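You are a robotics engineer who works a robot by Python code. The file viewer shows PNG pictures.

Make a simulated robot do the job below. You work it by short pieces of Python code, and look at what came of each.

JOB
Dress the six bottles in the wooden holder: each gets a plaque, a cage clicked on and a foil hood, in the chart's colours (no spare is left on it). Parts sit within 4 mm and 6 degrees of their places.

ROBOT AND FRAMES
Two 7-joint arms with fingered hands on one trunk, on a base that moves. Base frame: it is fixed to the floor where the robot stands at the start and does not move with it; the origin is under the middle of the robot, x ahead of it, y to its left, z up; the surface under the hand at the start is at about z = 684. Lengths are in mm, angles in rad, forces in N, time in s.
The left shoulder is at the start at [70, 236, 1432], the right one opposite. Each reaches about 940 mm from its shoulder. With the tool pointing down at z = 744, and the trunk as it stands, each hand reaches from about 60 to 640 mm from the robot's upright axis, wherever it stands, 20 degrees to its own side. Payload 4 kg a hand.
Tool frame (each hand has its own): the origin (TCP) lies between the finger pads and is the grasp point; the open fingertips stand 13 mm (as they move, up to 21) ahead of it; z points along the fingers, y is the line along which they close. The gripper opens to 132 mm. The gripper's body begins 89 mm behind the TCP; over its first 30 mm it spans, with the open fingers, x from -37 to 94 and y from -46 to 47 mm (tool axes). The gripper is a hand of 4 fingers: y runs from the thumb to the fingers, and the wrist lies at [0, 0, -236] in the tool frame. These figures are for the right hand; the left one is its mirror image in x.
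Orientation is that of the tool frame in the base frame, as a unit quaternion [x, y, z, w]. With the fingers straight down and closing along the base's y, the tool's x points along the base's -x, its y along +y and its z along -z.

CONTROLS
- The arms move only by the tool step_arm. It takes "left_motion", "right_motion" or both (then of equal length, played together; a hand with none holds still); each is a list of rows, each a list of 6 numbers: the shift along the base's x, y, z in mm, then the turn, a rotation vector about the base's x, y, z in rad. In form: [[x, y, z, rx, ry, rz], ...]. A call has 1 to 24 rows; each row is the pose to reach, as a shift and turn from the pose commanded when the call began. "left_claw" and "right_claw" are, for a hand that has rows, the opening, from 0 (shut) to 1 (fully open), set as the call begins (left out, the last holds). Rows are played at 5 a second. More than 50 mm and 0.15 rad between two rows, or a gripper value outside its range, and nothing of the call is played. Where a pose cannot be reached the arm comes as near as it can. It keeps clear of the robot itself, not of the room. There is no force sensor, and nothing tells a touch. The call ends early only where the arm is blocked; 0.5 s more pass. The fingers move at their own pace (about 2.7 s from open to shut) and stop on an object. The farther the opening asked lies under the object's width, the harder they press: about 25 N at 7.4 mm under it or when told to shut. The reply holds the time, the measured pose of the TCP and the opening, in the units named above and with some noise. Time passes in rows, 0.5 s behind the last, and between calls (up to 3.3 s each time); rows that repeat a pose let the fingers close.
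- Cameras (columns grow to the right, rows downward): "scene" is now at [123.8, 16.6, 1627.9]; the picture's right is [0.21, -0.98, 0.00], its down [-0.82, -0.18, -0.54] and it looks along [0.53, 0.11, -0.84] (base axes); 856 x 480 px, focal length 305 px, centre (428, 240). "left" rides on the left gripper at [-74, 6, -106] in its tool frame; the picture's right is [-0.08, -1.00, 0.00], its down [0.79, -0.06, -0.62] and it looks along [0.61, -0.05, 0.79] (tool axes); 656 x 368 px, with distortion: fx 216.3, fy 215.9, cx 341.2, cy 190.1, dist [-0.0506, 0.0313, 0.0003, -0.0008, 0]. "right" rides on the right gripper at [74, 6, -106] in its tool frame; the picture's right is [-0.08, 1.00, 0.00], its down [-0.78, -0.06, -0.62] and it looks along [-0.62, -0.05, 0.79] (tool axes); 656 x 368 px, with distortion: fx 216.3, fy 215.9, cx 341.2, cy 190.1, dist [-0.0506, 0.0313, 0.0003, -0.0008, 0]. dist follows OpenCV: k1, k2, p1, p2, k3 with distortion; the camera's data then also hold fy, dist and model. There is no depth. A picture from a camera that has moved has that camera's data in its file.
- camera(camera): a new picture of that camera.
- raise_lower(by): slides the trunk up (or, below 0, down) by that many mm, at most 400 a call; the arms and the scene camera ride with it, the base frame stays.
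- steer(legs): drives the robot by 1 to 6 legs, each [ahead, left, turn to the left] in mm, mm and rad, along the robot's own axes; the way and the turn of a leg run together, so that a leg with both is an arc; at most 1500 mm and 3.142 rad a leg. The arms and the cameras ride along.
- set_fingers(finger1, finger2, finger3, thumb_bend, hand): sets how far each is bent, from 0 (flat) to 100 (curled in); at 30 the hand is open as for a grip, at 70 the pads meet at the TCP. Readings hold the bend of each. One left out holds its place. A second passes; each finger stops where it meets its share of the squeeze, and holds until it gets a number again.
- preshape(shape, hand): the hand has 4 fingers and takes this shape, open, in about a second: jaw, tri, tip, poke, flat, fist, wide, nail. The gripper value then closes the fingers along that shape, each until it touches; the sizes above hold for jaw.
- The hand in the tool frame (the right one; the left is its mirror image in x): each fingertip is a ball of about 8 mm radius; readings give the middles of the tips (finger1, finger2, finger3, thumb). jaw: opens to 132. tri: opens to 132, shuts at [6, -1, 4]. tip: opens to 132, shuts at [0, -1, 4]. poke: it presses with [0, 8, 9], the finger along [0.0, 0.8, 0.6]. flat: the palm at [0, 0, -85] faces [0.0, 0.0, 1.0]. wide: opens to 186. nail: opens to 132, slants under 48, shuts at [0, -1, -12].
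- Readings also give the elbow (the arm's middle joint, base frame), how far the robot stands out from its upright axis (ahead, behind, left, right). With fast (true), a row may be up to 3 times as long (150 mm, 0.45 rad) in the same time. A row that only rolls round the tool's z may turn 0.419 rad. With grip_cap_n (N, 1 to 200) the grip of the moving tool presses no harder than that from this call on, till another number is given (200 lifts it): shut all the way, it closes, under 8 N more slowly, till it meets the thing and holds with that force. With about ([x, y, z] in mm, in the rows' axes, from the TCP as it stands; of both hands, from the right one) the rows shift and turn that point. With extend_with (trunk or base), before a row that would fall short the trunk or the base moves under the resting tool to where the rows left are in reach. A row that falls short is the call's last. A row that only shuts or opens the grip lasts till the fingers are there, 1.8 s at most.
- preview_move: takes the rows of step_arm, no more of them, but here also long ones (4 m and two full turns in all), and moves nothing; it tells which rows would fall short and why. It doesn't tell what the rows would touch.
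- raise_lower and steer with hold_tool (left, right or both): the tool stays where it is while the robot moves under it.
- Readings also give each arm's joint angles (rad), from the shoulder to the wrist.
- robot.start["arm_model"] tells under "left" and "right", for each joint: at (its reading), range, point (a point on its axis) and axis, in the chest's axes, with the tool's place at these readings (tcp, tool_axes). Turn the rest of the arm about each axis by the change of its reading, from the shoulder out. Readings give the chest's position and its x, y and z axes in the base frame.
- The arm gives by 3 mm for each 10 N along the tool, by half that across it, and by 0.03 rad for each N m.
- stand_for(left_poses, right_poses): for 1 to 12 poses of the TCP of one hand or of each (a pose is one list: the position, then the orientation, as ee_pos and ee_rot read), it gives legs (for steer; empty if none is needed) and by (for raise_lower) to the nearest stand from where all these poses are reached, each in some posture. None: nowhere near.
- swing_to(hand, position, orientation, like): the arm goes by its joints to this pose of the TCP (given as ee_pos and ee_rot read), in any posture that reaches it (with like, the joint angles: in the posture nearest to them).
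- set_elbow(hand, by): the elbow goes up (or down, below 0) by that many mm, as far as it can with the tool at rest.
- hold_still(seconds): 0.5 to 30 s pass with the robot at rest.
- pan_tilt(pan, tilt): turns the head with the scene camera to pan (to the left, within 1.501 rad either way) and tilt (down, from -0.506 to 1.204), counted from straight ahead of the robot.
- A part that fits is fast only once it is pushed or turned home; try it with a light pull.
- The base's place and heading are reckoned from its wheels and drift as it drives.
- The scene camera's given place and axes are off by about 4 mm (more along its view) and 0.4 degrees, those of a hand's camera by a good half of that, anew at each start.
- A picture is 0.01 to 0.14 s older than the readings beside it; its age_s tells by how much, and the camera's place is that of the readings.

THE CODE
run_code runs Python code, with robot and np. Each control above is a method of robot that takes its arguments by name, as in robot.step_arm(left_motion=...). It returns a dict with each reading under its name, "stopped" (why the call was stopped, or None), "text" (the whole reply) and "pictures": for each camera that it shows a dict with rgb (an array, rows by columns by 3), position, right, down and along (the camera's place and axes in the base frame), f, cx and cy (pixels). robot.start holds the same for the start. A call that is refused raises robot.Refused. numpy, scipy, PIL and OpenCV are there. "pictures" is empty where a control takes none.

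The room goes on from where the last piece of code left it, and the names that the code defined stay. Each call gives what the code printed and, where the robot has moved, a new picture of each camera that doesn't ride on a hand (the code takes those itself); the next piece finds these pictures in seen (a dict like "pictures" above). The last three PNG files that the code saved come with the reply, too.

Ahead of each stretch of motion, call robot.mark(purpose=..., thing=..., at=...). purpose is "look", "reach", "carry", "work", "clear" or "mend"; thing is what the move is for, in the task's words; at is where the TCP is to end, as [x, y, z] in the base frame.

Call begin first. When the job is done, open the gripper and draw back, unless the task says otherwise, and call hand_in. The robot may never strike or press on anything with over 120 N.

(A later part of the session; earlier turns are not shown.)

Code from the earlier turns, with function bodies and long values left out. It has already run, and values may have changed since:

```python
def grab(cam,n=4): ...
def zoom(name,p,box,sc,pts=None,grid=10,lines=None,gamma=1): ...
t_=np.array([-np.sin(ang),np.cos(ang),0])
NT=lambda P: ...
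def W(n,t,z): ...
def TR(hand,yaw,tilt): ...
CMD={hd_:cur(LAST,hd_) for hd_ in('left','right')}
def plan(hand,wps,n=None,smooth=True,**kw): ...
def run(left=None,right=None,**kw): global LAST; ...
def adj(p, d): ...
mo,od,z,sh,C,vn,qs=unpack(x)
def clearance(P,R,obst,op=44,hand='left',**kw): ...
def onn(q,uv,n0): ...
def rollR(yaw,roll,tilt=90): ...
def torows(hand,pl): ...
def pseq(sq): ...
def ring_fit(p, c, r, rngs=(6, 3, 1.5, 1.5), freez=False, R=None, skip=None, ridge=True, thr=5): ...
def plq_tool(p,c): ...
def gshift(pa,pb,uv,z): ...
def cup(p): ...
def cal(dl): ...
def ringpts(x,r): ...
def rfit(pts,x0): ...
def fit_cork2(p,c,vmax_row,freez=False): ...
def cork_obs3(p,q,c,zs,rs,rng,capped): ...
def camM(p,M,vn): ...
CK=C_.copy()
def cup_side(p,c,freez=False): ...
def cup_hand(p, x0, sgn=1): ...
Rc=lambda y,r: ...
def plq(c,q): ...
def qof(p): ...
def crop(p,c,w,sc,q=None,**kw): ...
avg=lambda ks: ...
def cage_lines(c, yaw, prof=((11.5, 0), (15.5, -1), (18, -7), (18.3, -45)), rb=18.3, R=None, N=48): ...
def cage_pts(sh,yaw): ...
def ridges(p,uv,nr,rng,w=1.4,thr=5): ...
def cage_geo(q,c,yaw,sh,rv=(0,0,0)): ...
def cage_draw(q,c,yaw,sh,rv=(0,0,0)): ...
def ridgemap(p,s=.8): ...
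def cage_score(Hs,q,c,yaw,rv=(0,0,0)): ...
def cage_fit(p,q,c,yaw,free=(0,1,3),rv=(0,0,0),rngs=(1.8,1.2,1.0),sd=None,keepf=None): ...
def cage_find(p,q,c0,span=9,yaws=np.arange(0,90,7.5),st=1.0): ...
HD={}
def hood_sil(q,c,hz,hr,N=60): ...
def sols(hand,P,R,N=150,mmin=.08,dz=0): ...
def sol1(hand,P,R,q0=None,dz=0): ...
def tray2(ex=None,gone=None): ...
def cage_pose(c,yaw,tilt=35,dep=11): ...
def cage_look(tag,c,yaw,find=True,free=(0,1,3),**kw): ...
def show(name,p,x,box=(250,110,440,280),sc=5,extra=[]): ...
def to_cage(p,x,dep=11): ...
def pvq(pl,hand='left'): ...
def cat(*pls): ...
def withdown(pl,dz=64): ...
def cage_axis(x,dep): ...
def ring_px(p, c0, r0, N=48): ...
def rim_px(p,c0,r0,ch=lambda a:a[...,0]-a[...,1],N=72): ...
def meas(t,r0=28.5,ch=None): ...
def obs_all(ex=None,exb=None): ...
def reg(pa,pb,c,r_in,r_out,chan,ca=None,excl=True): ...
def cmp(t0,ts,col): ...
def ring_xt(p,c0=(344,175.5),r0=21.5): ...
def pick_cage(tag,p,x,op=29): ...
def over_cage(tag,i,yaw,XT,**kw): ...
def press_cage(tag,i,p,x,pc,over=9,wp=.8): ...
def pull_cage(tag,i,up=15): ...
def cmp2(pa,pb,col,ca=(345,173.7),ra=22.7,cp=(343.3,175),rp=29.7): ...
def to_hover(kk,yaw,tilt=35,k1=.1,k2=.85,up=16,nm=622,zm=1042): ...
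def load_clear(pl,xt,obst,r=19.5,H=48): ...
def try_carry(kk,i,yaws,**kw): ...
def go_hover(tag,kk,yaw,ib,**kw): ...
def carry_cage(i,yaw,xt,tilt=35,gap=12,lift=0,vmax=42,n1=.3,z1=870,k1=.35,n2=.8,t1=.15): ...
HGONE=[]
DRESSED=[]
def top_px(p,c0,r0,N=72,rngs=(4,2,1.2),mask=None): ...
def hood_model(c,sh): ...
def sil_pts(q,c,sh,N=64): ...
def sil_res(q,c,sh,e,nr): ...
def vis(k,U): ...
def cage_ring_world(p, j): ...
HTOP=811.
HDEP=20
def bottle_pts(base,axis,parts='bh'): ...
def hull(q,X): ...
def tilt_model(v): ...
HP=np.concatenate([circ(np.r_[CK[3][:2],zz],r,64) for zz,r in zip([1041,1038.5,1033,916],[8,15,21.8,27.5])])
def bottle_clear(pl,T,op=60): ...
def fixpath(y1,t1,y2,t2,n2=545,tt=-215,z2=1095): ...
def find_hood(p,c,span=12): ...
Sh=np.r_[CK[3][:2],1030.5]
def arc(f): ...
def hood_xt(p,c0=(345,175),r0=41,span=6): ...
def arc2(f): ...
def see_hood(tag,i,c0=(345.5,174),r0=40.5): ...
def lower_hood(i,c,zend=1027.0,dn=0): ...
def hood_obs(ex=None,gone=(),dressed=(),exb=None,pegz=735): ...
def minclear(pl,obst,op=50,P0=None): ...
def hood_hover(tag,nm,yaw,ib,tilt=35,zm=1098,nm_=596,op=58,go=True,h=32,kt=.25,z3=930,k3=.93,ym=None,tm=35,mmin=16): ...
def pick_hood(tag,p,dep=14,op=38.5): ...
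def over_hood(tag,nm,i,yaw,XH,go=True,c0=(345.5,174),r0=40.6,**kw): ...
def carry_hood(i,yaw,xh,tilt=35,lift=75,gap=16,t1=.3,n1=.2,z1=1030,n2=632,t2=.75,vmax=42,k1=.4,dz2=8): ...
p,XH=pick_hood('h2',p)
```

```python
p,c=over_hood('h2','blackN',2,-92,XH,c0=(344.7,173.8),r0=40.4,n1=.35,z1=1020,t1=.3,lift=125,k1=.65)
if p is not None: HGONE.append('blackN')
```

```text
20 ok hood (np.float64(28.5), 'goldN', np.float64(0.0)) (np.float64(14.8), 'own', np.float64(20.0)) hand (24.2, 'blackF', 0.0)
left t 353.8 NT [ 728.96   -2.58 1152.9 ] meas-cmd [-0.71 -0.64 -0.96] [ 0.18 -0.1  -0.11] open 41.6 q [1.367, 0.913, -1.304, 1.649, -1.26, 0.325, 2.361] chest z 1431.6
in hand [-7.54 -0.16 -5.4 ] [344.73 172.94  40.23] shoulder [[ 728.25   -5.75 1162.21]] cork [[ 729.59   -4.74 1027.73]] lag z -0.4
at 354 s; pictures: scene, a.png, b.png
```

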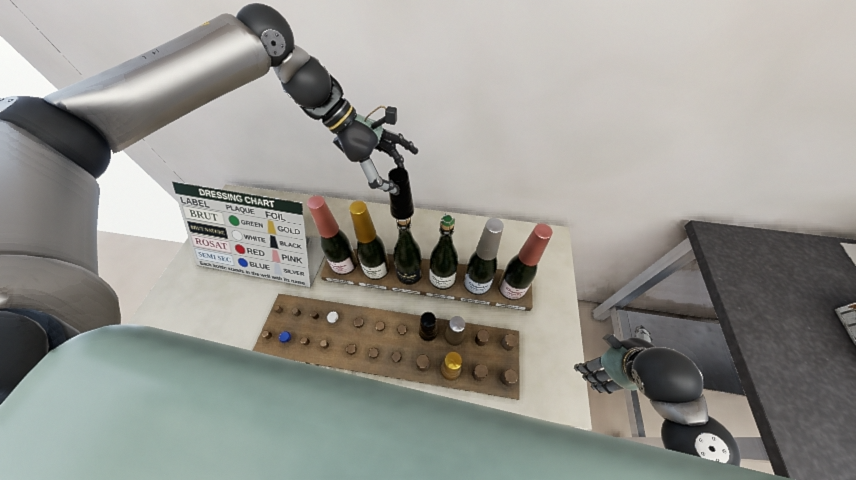

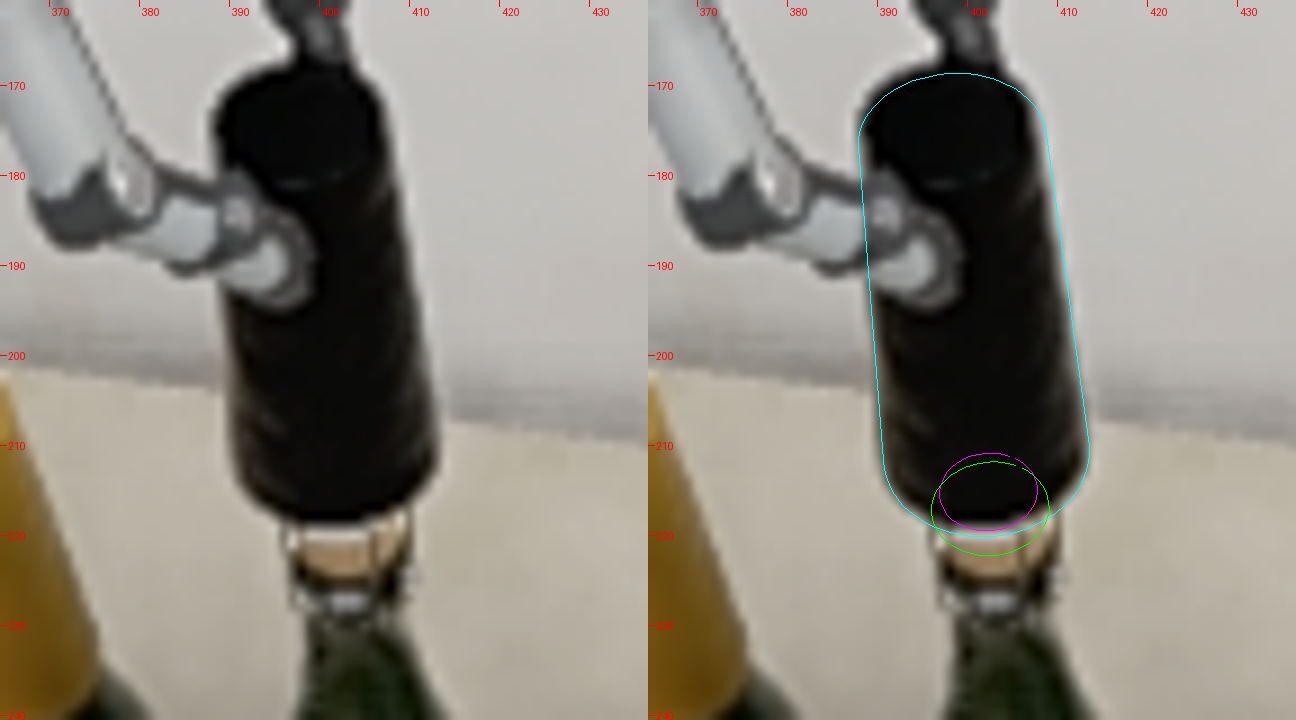

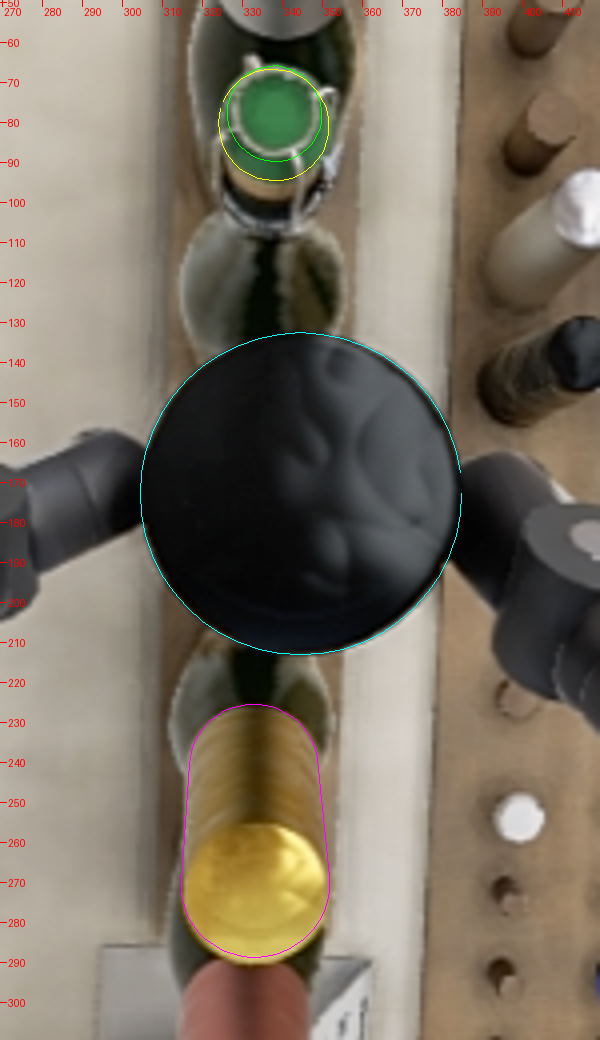

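```python
lower_hood(2,c+t_*1.0,1027,dn=-.5); p,c=see_hood('h2seat',2,c0=(344.7,173),r0=40.3)
```

```text
shift [[   0.84    0.02 -135.21]]
left t 356.3 NT [ 730.41   -4.19 1020.9 ] meas-cmd [ 0.29 -2.06  2.25] [ 0.02 -0.3  -0.13] open 41.8 q [1.168, 0.853, -1.401, 1.499, -1.054, 0.246, 2.19] chest z 1431.6
in hand [-7.73 -0.24 -5.6 ] [344.92 172.87  40.32] shoulder [[ 729.29   -6.73 1029.48]] cork [[ 729.59   -4.74 1027.73]] lag z 1.8
at 356 s; pictures: scene, a.png, b.png
```

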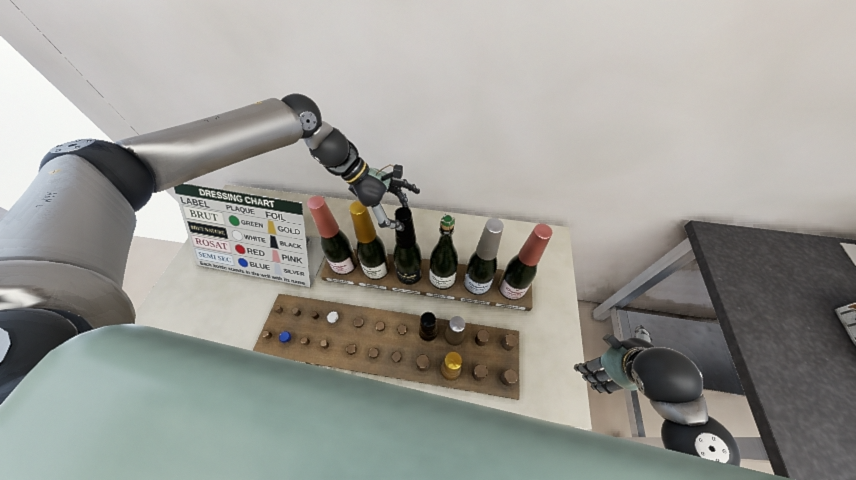

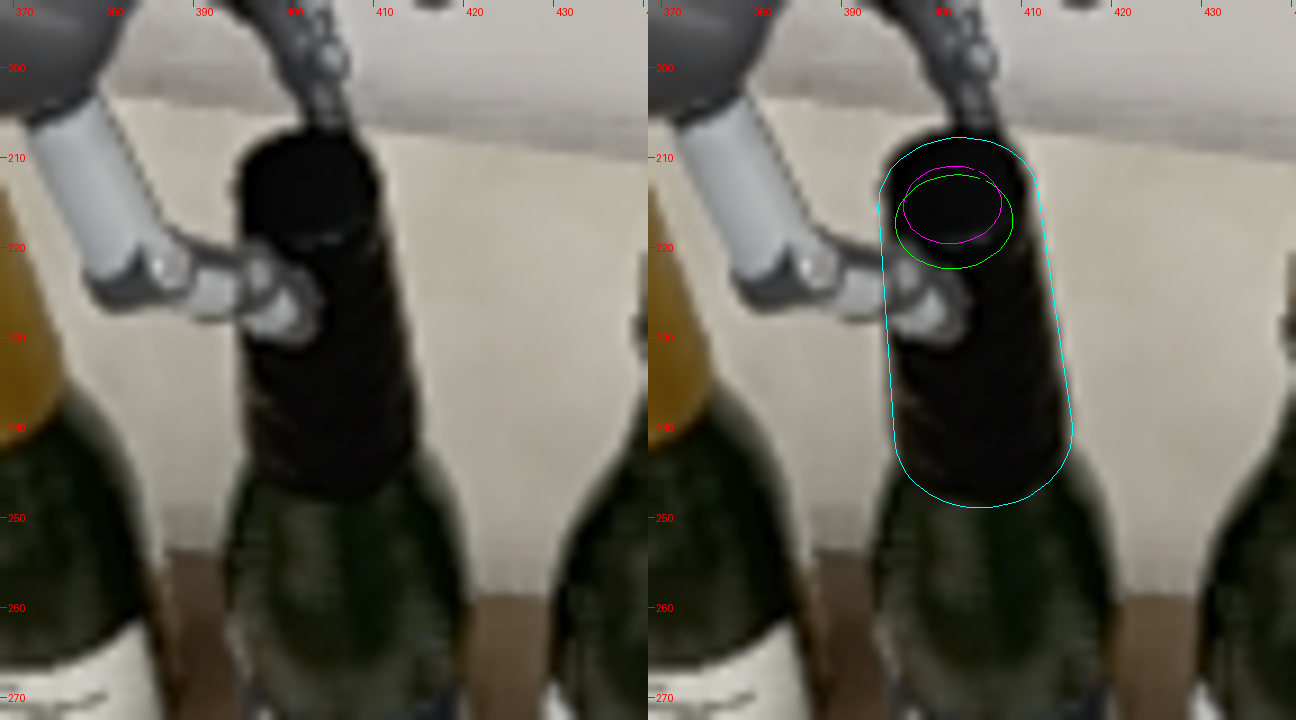

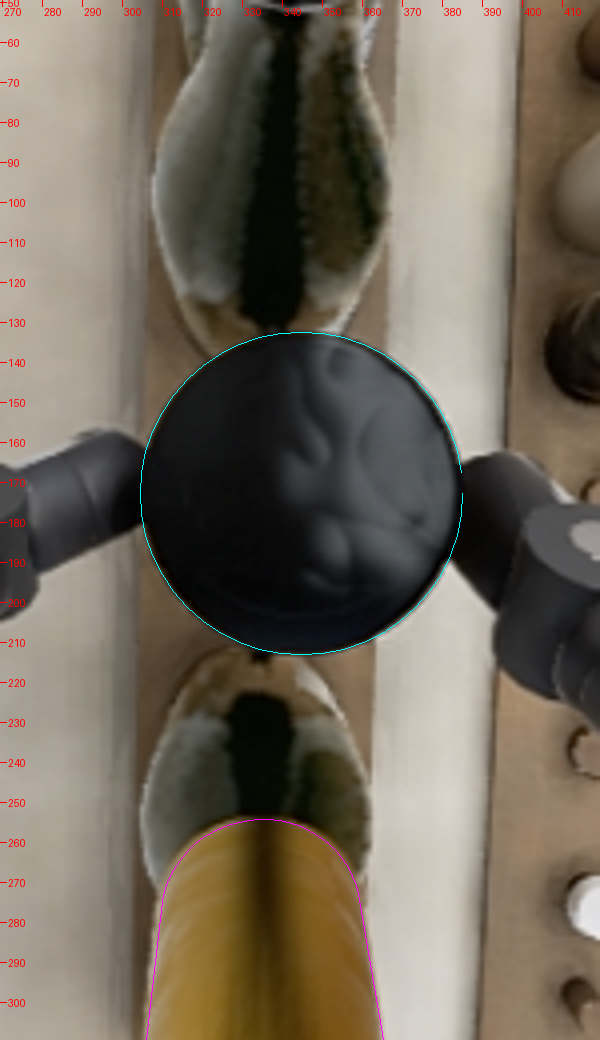

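```python
DRESSED.append(2)
for yaw,z3,ym in [(-20,905,-90),(-22,915,-90),(-18,890,-90),(-20,925,-92),(-24,925,-90)]:
    print(yaw,z3,end=' '); hood_hover('h3','goldN',yaw,2,zm=1104,ym=ym,z3=z3,nm_=590,go=False)
```

```text
-20 905 (30.6, 'blackF', 17.0) (30.1, 'n2', 2.1) (np.float64(22.801276013417844), 'blackF') 18 ok [[0.0, 0.0, 7.0], [0.0, 0.0, 24.0], [-1.0, -0.0, 50.0], [-18.0, -4.0, 80.0], [-59.0, -14.0, 85.0], [-102.0, -27.0, 83.0], [-142.0, -44.0, 79.0]]
-22 915 (28.7, 'blackF', 17.0) (30.1, 'n2', 2.1) (np.float64(20.131591670972174), 'blackF') 18 ok [[0.0, 0.0, 7.0], [0.0, 0.0, 24.0], [-1.0, -0.0, 50.0], [-18.0, -4.0, 80.0], [-59.0, -14.0, 85.0], [-102.0, -26.0, 83.0], [-142.0, -43.0, 79.0]]
-18 890 (32.3, 'blackF', 17.0) (30.2, 'n2', 1.9) (np.float64(25.571146430705422), 'blackF') 18 ok [[0.0, 0.0, 8.0], [0.0, 0.0, 25.0], [-1.0, -0.0, 51.0], [-20.0, -4.0, 82.0], [-62.0, -15.0, 85.0], [-105.0, -28.0, 83.0], [-144.0, -45.0, 79.0]]
-20 925 (30.6, 'blackF', 18.0) (30.0, 'n2', 2.1) (np.float64(22.801276013417844), 'blackF') 19 ok [[0.0, 0.0, 7.0], [0.0, 0.0, 23.0], [-0.0, -0.0, 48.0], [-16.0, -3.0, 78.0], [-55.0, -13.0, 85.0], [-97.0, -25.0, 83.0], [-137.0, -41.0, 80.0]]
-24 925 (26.8, 'blackF', 17.0) (30.1, 'n2', 2.1) (np.float64(17.582023475363446), 'blackF') 18 ok [[0.0, 0.0, 7.0], [0.0, 0.0, 24.0], [-1.0, -0.0, 50.0], [-18.0, -4.0, 80.0], [-59.0, -14.0, 85.0], [-102.0, -26.0, 83.0], [-142.0, -43.0, 79.0]]
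at 356 s; pictures: scene
```

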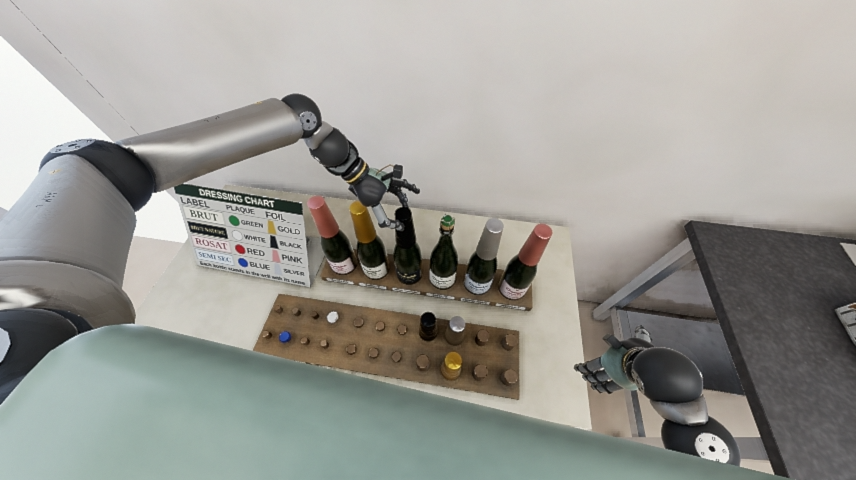

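```python
sv=CMD['left']; P0,R0=sv
Pg,Rg=cage_pose(np.r_[HD['goldN'][:2],HTOP],-21,35,HDEP)
pl1=plan('left',[(P0+[0,0,85],R0),(W(590,-45,1098),TR('left',-90,35)),(W(466,-160,905),TR('left',-35,35)),(Pg,Rg)],n=8)
for lift,n1,z1,k1 in [(75,.3,1000,.7),(60,.3,990,.7),(90,.3,1000,.7),(75,.4,1010,.8)]:
    CMD['left']=(Pg,Rg)
    pl2=carry_hood(3,-96,np.array([-8,-.5,-7.]),lift=lift,n1=n1,z1=z1,t1=.1,k1=k1)
    o=hood_obs('goldN',HGONE,DRESSED); o.pop('board'); o2={k:v for k,v in o.items() if k!='n3'}
    lc=load_clear(pl2,np.array([-8,-.5,-7.]),o2,r=27.5,H=115.5); mc=minclear(pl2,o,op=43)
    CMD['left']=sv
    idx=np.round(np.linspace(0,len(pl2[0])-1,16)).astype(int)
    print(lift,n1,z1,k1,len(pl2[0]),lc,mc,pvq((np.r_[pl1[0],pl2[0][idx]],np.r_[pl1[1],pl2[1][idx]])))
```

```text
75 0.3 1000 0.7 22 (np.float64(33.9), 'blackN', np.float64(0.0)) (21.5, 'blackF', 0.0) ok
60 0.3 990 0.7 22 (np.float64(28.8), 'silver1', np.float64(8.7)) (21.5, 'blackF', 0.0) ok
90 0.3 1000 0.7 23 (np.float64(33.9), 'blackN', np.float64(0.0)) (21.5, 'blackF', 0.0) ok
75 0.4 1010 0.8 23 (np.float64(32.9), 'silver1', np.float64(8.7)) (21.5, 'blackF', 0.0) ok
at 356 s; pictures: scene
```

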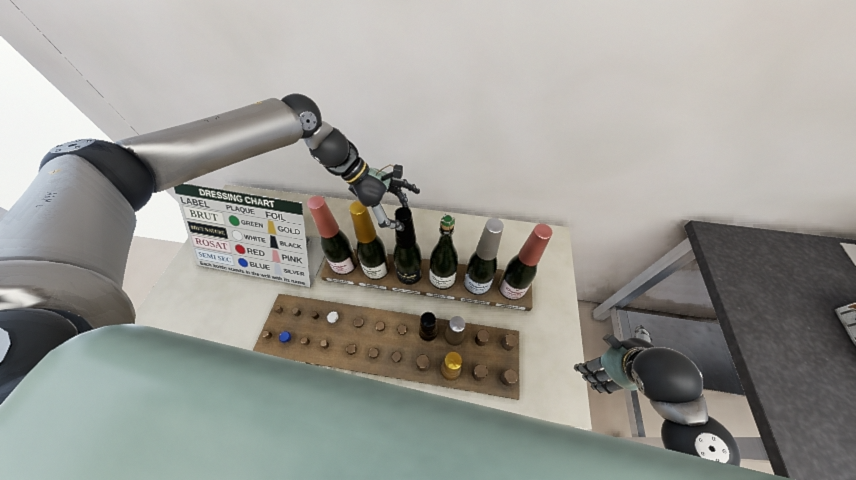

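```python
p=hood_hover('h3','goldN',-21,2,zm=1104,ym=-90,z3=905,nm_=590)
print(NT(p['hc']))
```

```text
(29.7, 'blackF', 17.0) (30.0, 'n2', 2.1) (np.float64(21.452736233365275), 'blackF') 18 ok [[0.0, 0.0, 7.0], [0.0, 0.0, 24.0], [-1.0, -0.0, 50.0], [-18.0, -4.0, 80.0], [-58.0, -14.0, 85.0], [-100.0, -26.0, 83.0], [-141.0, -43.0, 79.0]]
left t 362.0 NT [ 451.48 -172.51  827.2 ] meas-cmd [-1.25 -0.56  0.51] [ 0.04  0.13 -0.37] open 58.2 q [-0.054, 0.375, -1.428, 1.812, 0.965, -0.892, 1.768] chest z 1431.7
hood px [341.82 169.24  31.75] 0.06960756458612138 70 expected [341.43 172.62] 31.710363602918665 [[ 457.14 -174.71  804.76]] [[ 455.03 -173.76  804.5 ]]
[[ 457.15 -174.72  804.5 ]]
at 362 s; pictures: scene, a.png
```

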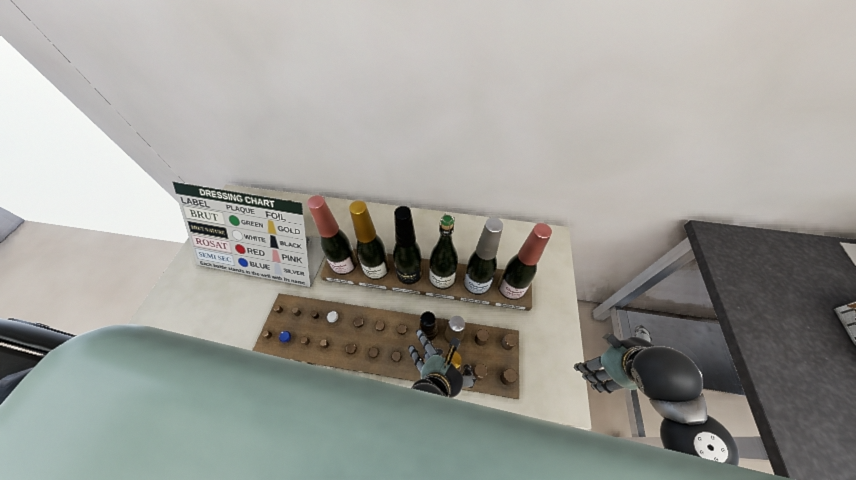

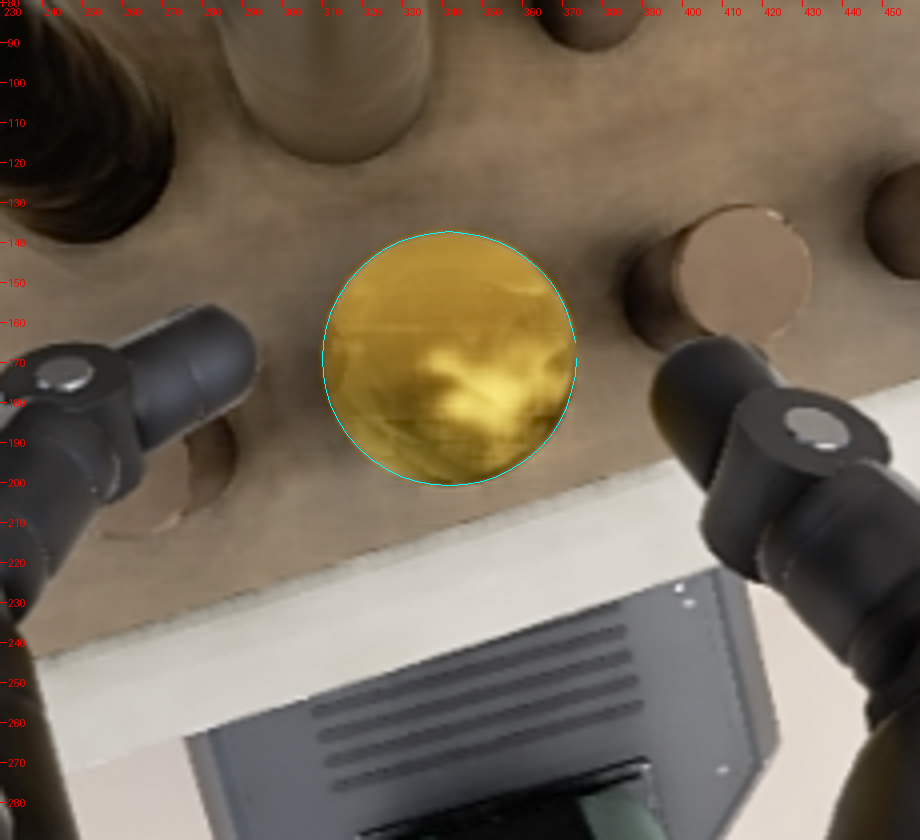

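```python
p,XH=pick_hood('h3',p)
if p is not None:
    for yaw,n1,z1,t1,lift,k1 in [(-96,.3,1000,.1,75,.7),(-95,.3,1000,.2,80,.65),(-97,.4,1010,.2,80,.75)]:
        print(yaw,n1,z1,t1); over_hood('h3','goldN',3,yaw,XH,n1=n1,z1=z1,t1=t1,lift=lift,k1=k1,go=False)
```

```text
left t 363.3 NT [ 454.96 -175.05  793.8 ] meas-cmd [ 0.05 -2.35  0.2 ] [ 0.04  0.13 -0.37] open 58.2 q [-0.052, 0.358, -1.403, 1.696, 0.848, -0.833, 1.888] chest z 1432.1
left over [0.37 0.8  0.62] [344.1  173.74  41.01] 0.07203666110260798
left t 365.4 NT [ 454.91 -175.25  793.8 ] meas-cmd [-0.08 -3.24  0.02] [ 0.04  0.13 -0.37] open 42.4 q [-0.054, 0.358, -1.401, 1.696, 0.848, -0.833, 1.887] chest z 1432.1
in hand [-8.07 -0.98 -8.14] [346.44 175.1   41.11] 0.07500749577356203 [-0.68 -0.14 14.99]
-96 0.3 1000 0.1
22 ok hood (np.float64(33.9), 'silver1', np.float64(8.2)) (np.float64(14.8), 'own', np.float64(22.0)) hand (18.5, 'blackF', 0.0)
-95 0.3 1000 0.2
22 ok hood (np.float64(34.0), 'blackN', np.float64(0.0)) (np.float64(14.8), 'own', np.float64(22.0)) hand (18.5, 'blackF', 0.0)
-97 0.4 1010 0.2
22 ok hood (np.float64(33.0), 'silver1', np.float64(8.2)) (np.float64(14.8), 'own', np.float64(22.0)) hand (18.5, 'blackF', 0.0)
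at 365 s; pictures: scene, a.png
```

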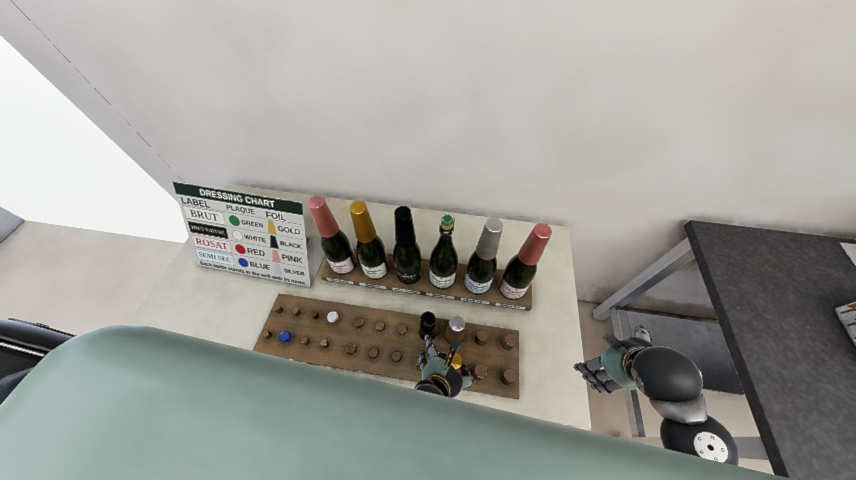

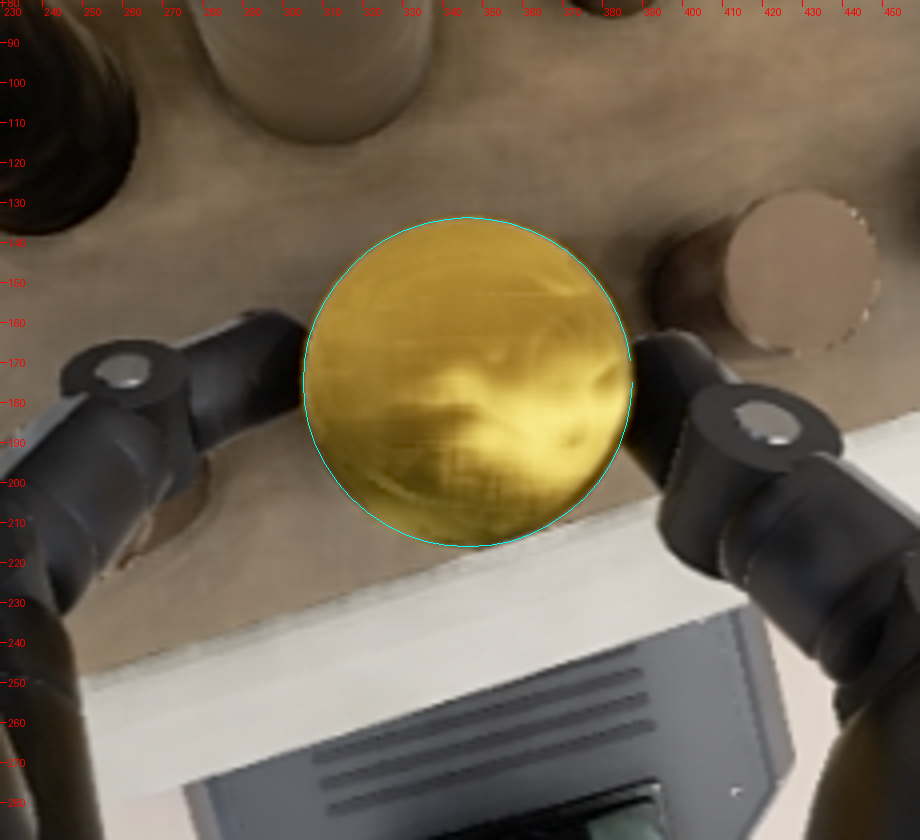

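```python
p,c=over_hood('h3','goldN',3,-96,XH,c0=(346,174.8),r0=41.1,n1=.3,z1=1000,t1=.15,lift=78,k1=.7)
if p is not None: HGONE.append('goldN')
```

```text
22 ok hood (np.float64(34.0), 'blackN', np.float64(0.0)) (np.float64(14.8), 'own', np.float64(22.0)) hand (18.5, 'blackF', 0.0)
left t 370.9 NT [ 731.83 -116.47 1151.9 ] meas-cmd [ 0.6  -2.47  0.2 ] [ 0.19 -0.12 -0.2 ] open 41.4 q [1.372, 0.658, -1.3, 1.583, -1.253, 0.237, 2.454] chest z 1431.0
in hand [-8.63 -0.7  -7.27] [345.99 173.27  40.97] shoulder [[ 729.75 -118.6  1163.56]] cork [[ 730.68 -115.77 1027.73]] lag z 1.0
at 371 s; pictures: scene, a.png, b.png
```

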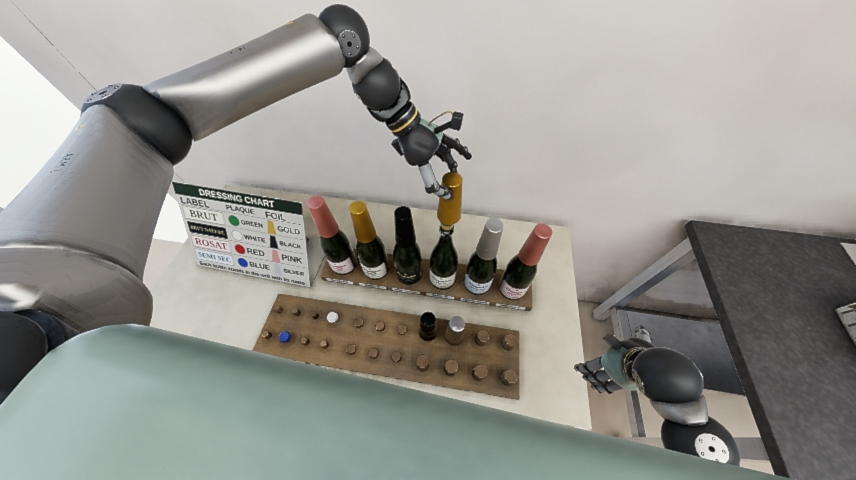

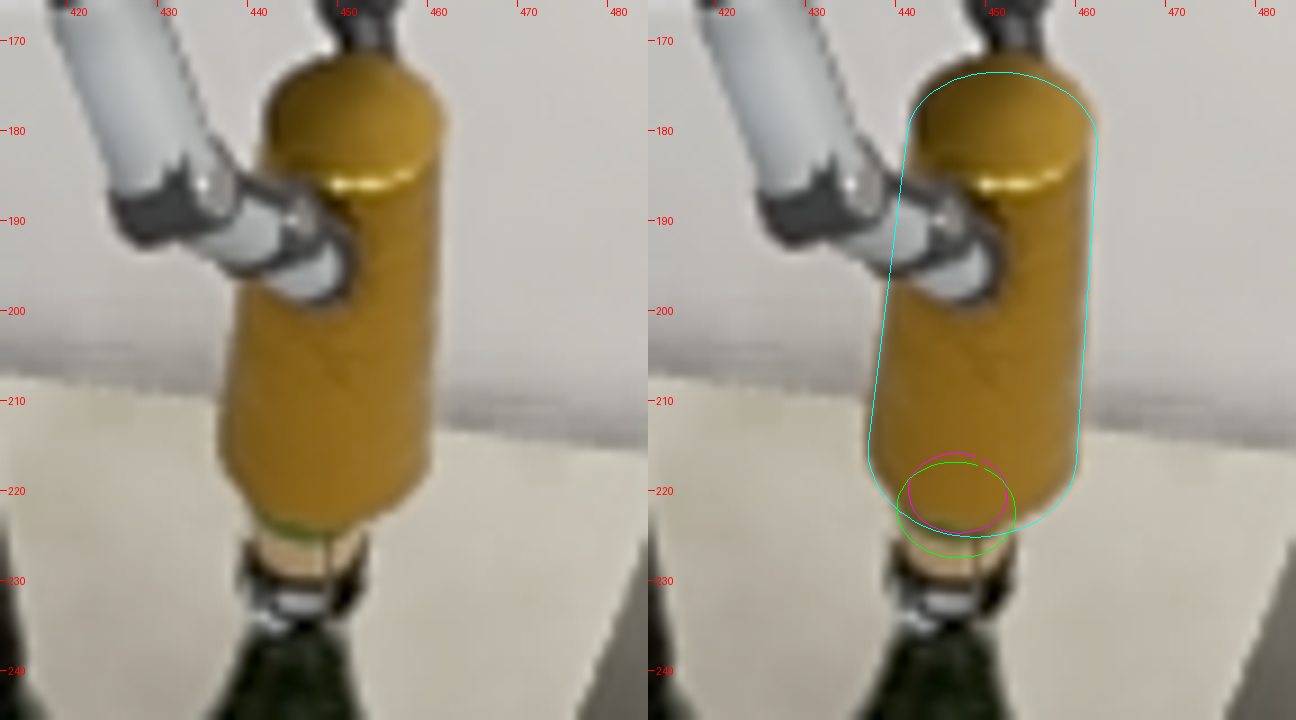

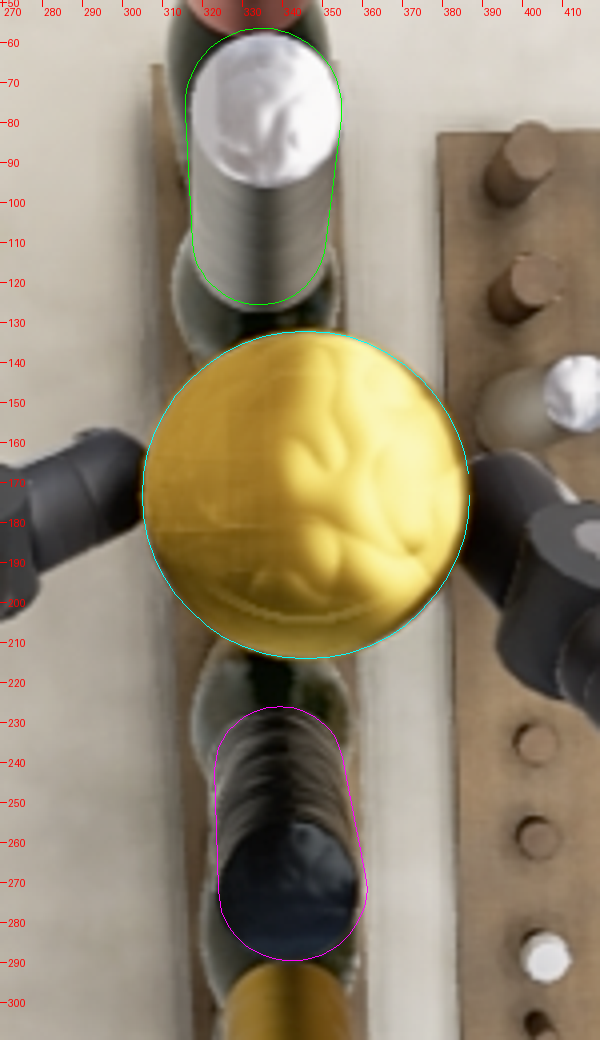

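```python
lower_hood(3,c+t_*.6,1027,dn=-.3); p,c=see_hood('h3seat',3,c0=(346,173.5),r0=41.1)
```

```text
shift [[   0.63    2.24 -136.56]]
left t 373.5 NT [ 730.83 -113.53 1018.2 ] meas-cmd [-1.15 -2.19  3.06] [-0.04 -0.39 -0.2 ] open 41.6 q [1.183, 0.62, -1.415, 1.433, -1.051, 0.168, 2.26] chest z 1432.2
in hand [-9.08 -0.55 -7.94] [345.8  173.26  41.27] shoulder [[ 729.48 -116.39 1029.43]] cork [[ 730.68 -115.77 1027.73]] lag z 2.6
at 374 s; pictures: scene, a.png, b.png
```

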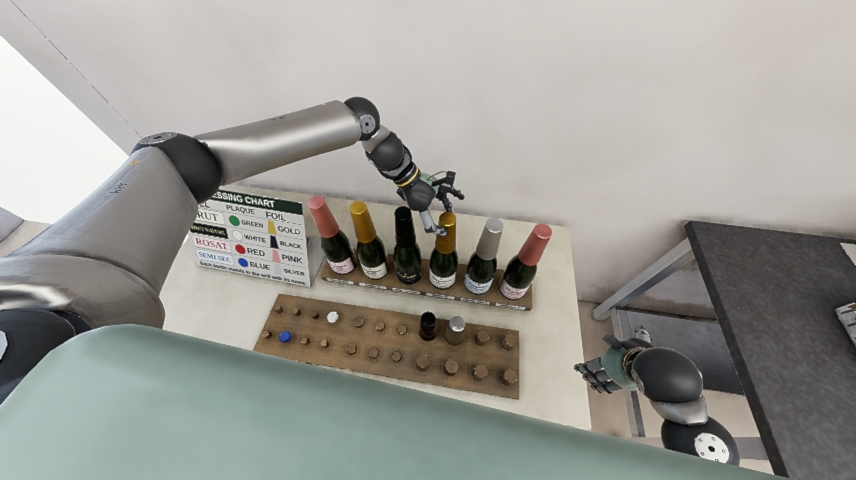

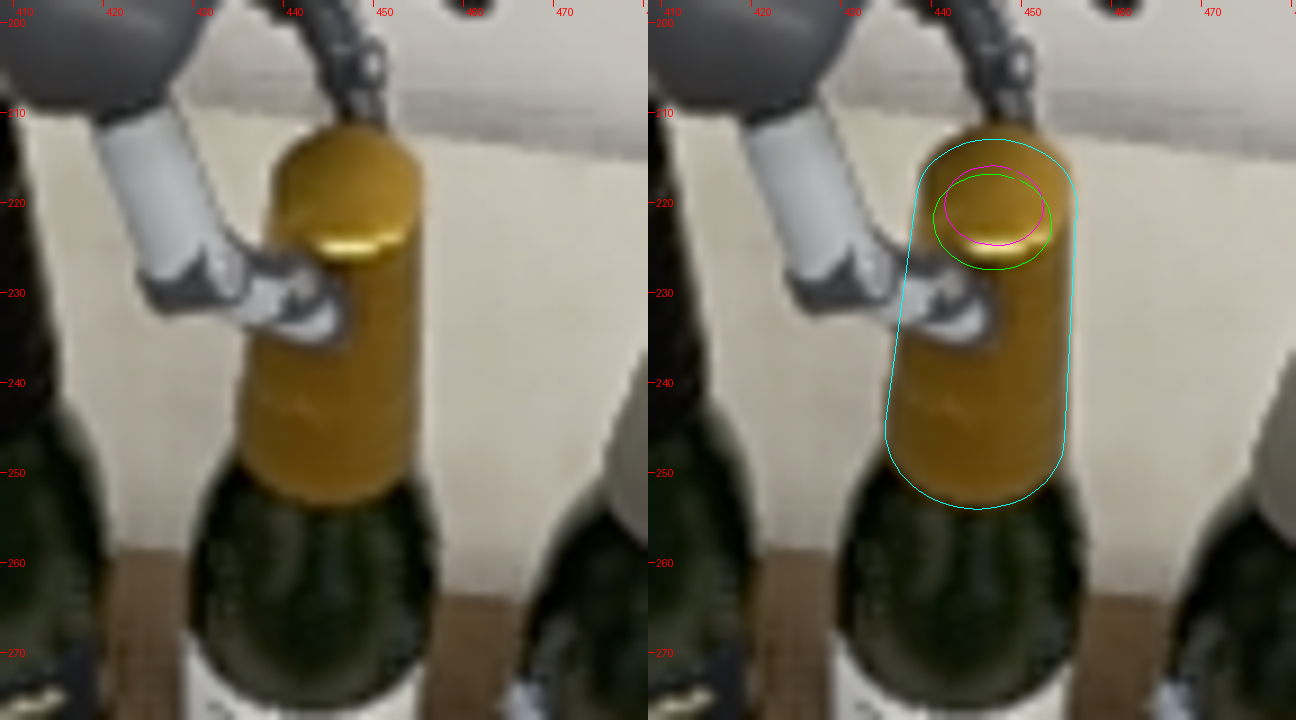

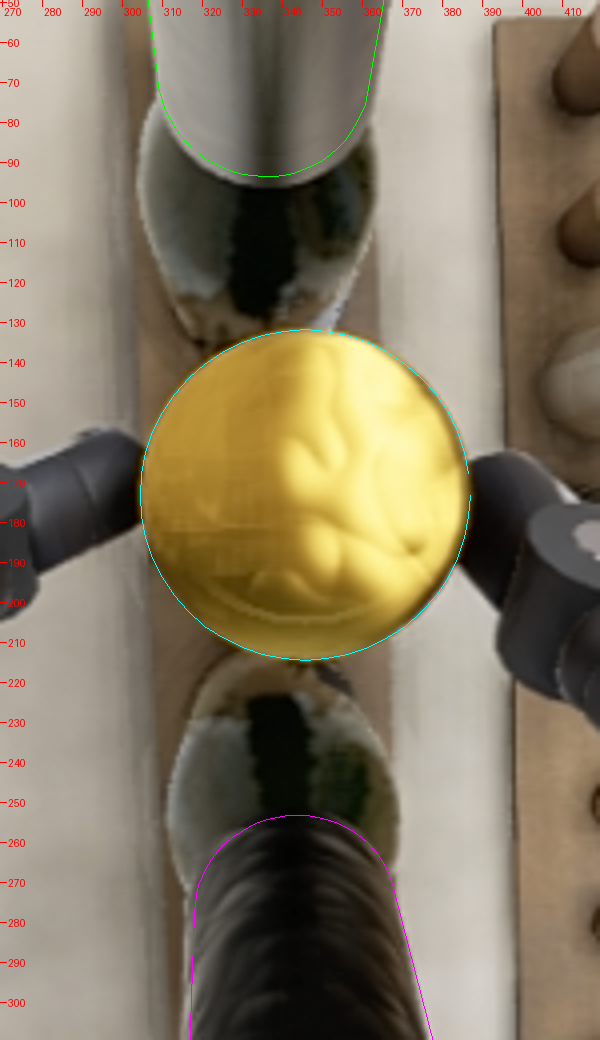

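```python
DRESSED.append(3)
P0,R0=CMD['left']; a=NT(P0)[0]
Pe=W(420,260,980)
plx=plan('left',[(np.r_[P0[:2],1064],R0),(W(a[0]-28,a[1]+4,1108),TR('left',-95,35)),(W(585,a[1]+70,1108),TR('left',-88,35)),(W(470,130,1045),TR('left',-68,35)),(Pe,TR('left',-50,35))],vmax=46,v0=5,v1=7,acc=10)
k=int(np.argmax(plx[0][:,2]>1072))
for op in(58,90,132):
    print(op,minclear(plx,hood_obs(None,HGONE,DRESSED,3),op),minclear((plx[0][k:],plx[1][k:]),hood_obs(None,HGONE,DRESSED),op))
print(len(plx[0]),pvq(plx)); print(NT(plx[0]).round())
```

```text
58 (32.9, 'n2', 0.0) (37.7, 'n3', 0.0)
90 (32.9, 'n2', 0.0) (39.2, 'n3', 1.2)
132 (32.9, 'n2', 0.0) (39.2, 'n3', 1.2)
18 ok
[[ 732. -112. 1022.]
 [ 732. -112. 1039.]
 [ 732. -112. 1065.]
 [ 719. -110. 1097.]
 [ 682. -100. 1108.]
 [ 643.  -79. 1108.]
 [ 605.  -56. 1108.]
 [ 570.  -29. 1107.]
 [ 541.    4. 1098.]
 [ 518.   39. 1085.]
 [ 498.   75. 1069.]
 [ 479.  112. 1053.]
 [ 461.  149. 1037.]
 [ 445.  185. 1019.]
 [ 434.  216. 1004.]
 [ 426.  238.  992.]
 [ 422.  253.  984.]
 [ 420.  260.  980.]]
at 374 s; pictures: scene
```

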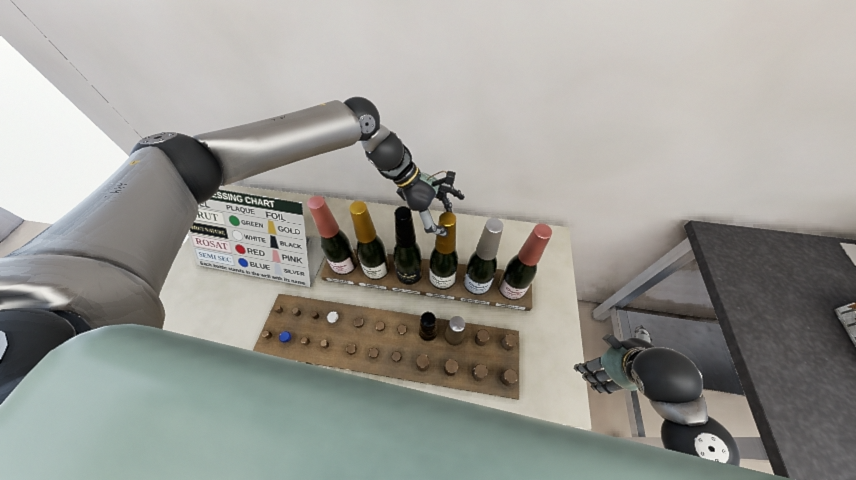

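```python
robot.mark(purpose='clear',thing='gold foil hood',at=[float(v) for v in Pe])
run(left=plx,left_claw=1.0)
s=grab('scene',12); qs=adj(s,mo['scene'])
box=(295,180,570,320)
L=[hull(qs,HP-Sh+np.r_[CK[j][:2],1030.0]) for j in range(6)]
zoom('a.png',s,box,5,gamma=.8)
zoom('b.png',s,box,5,gamma=.8,lines=L)
```

```text
left t 378.2 NT [418.93 261.21 981.1 ] meas-cmd [-1.34  0.91  1.1 ] [ 0.07 -0.14 -0.39] open 131.8 q [0.74, 1.95, -1.916, 2.168, -0.028, 0.195, 2.286] chest z 1431.8
at 378 s; pictures: scene, a.png, b.png
```

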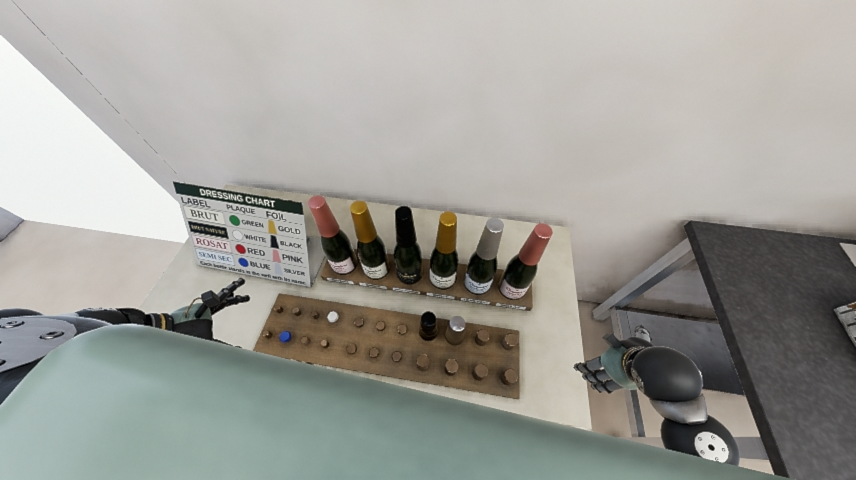

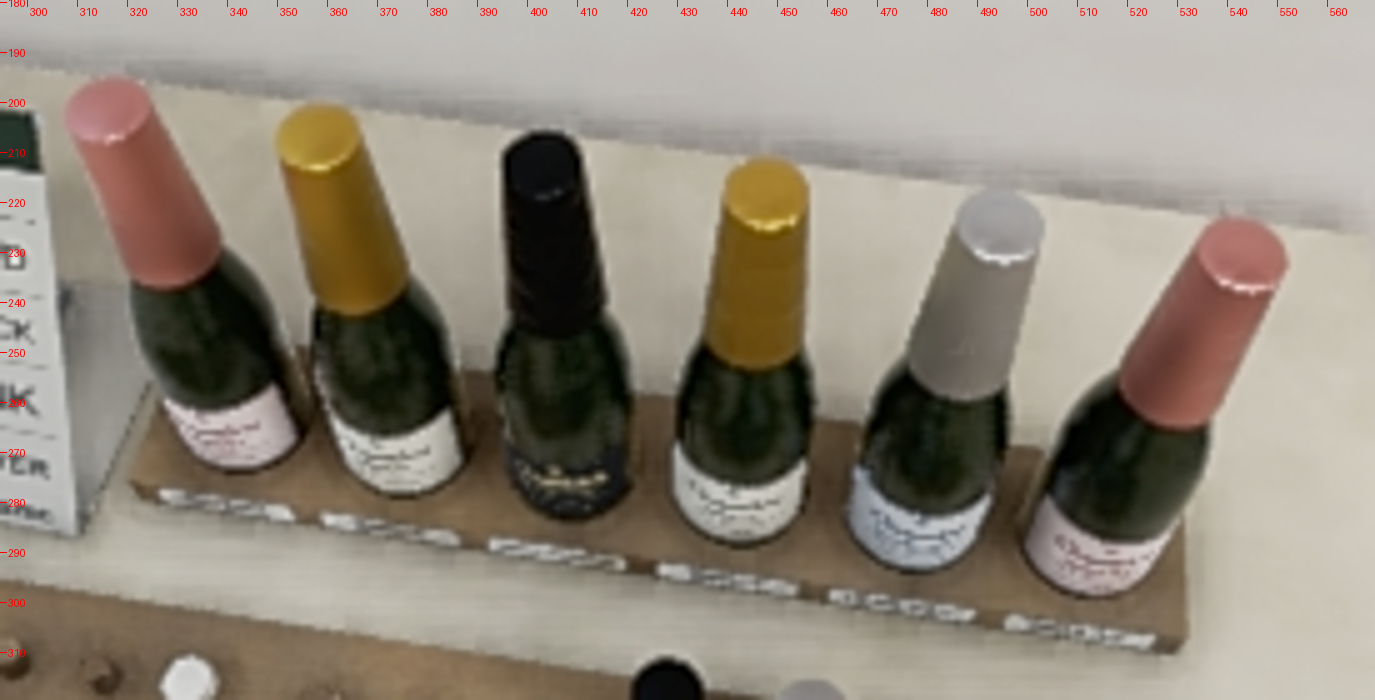

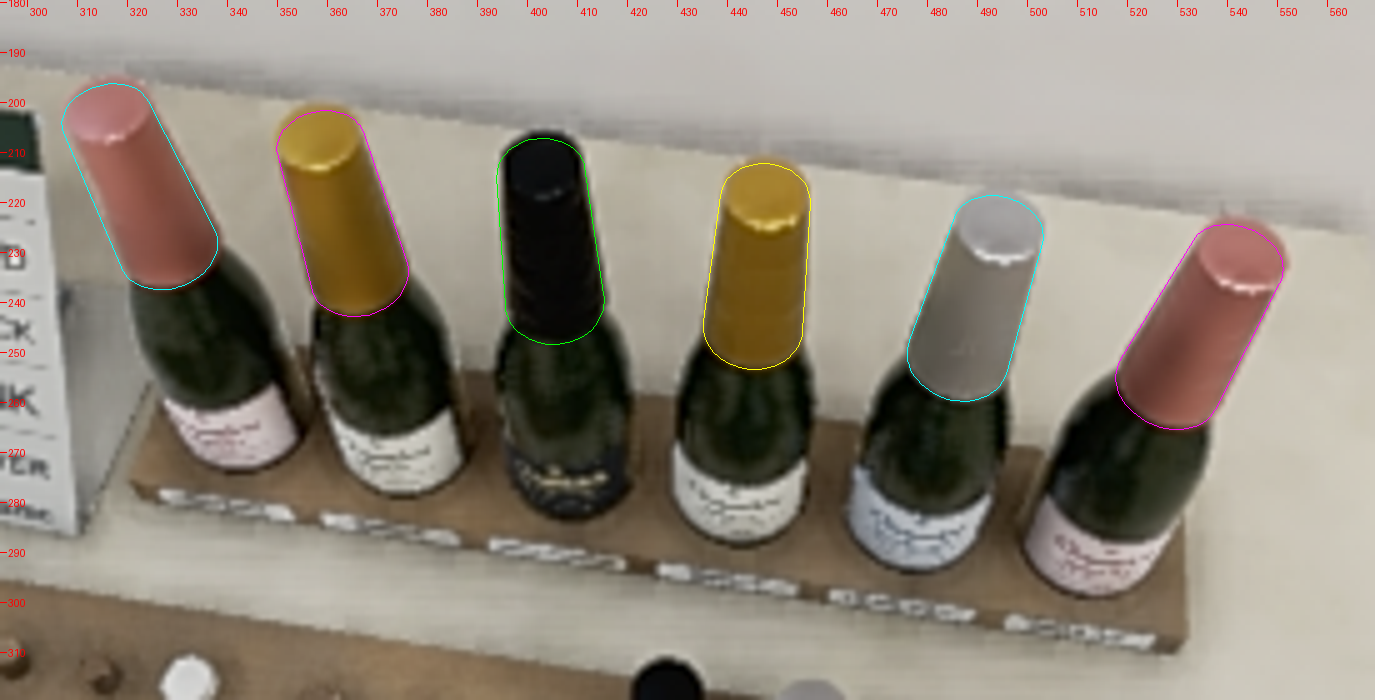

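```python
s0=robot.start['pictures']['scene']
print(s0['position'],s['position'] if 'position' in s else s.keys(), s0['along'], s.get('along'))
zoom('a.png',s,(160,170,600,410),3,gamma=.8)
from PIL import Image
l=robot.camera(camera='left')['pictures']['left']['rgb']; r=robot.camera(camera='right')['pictures']['right']['rgb']
Image.fromarray(np.vstack([l,r]).astype(np.uint8)).save('b.png')
Image.fromarray(np.asarray(s0['rgb']).astype(np.uint8)).save('c.png')
```

```text
[ 123.8   16.6 1627.9] [ 305.3  -57.8 1628.3] [ 0.53  0.11 -0.84] [ 0.5   0.21 -0.84]
at 378 s; pictures: a.png, b.png, c.png
```

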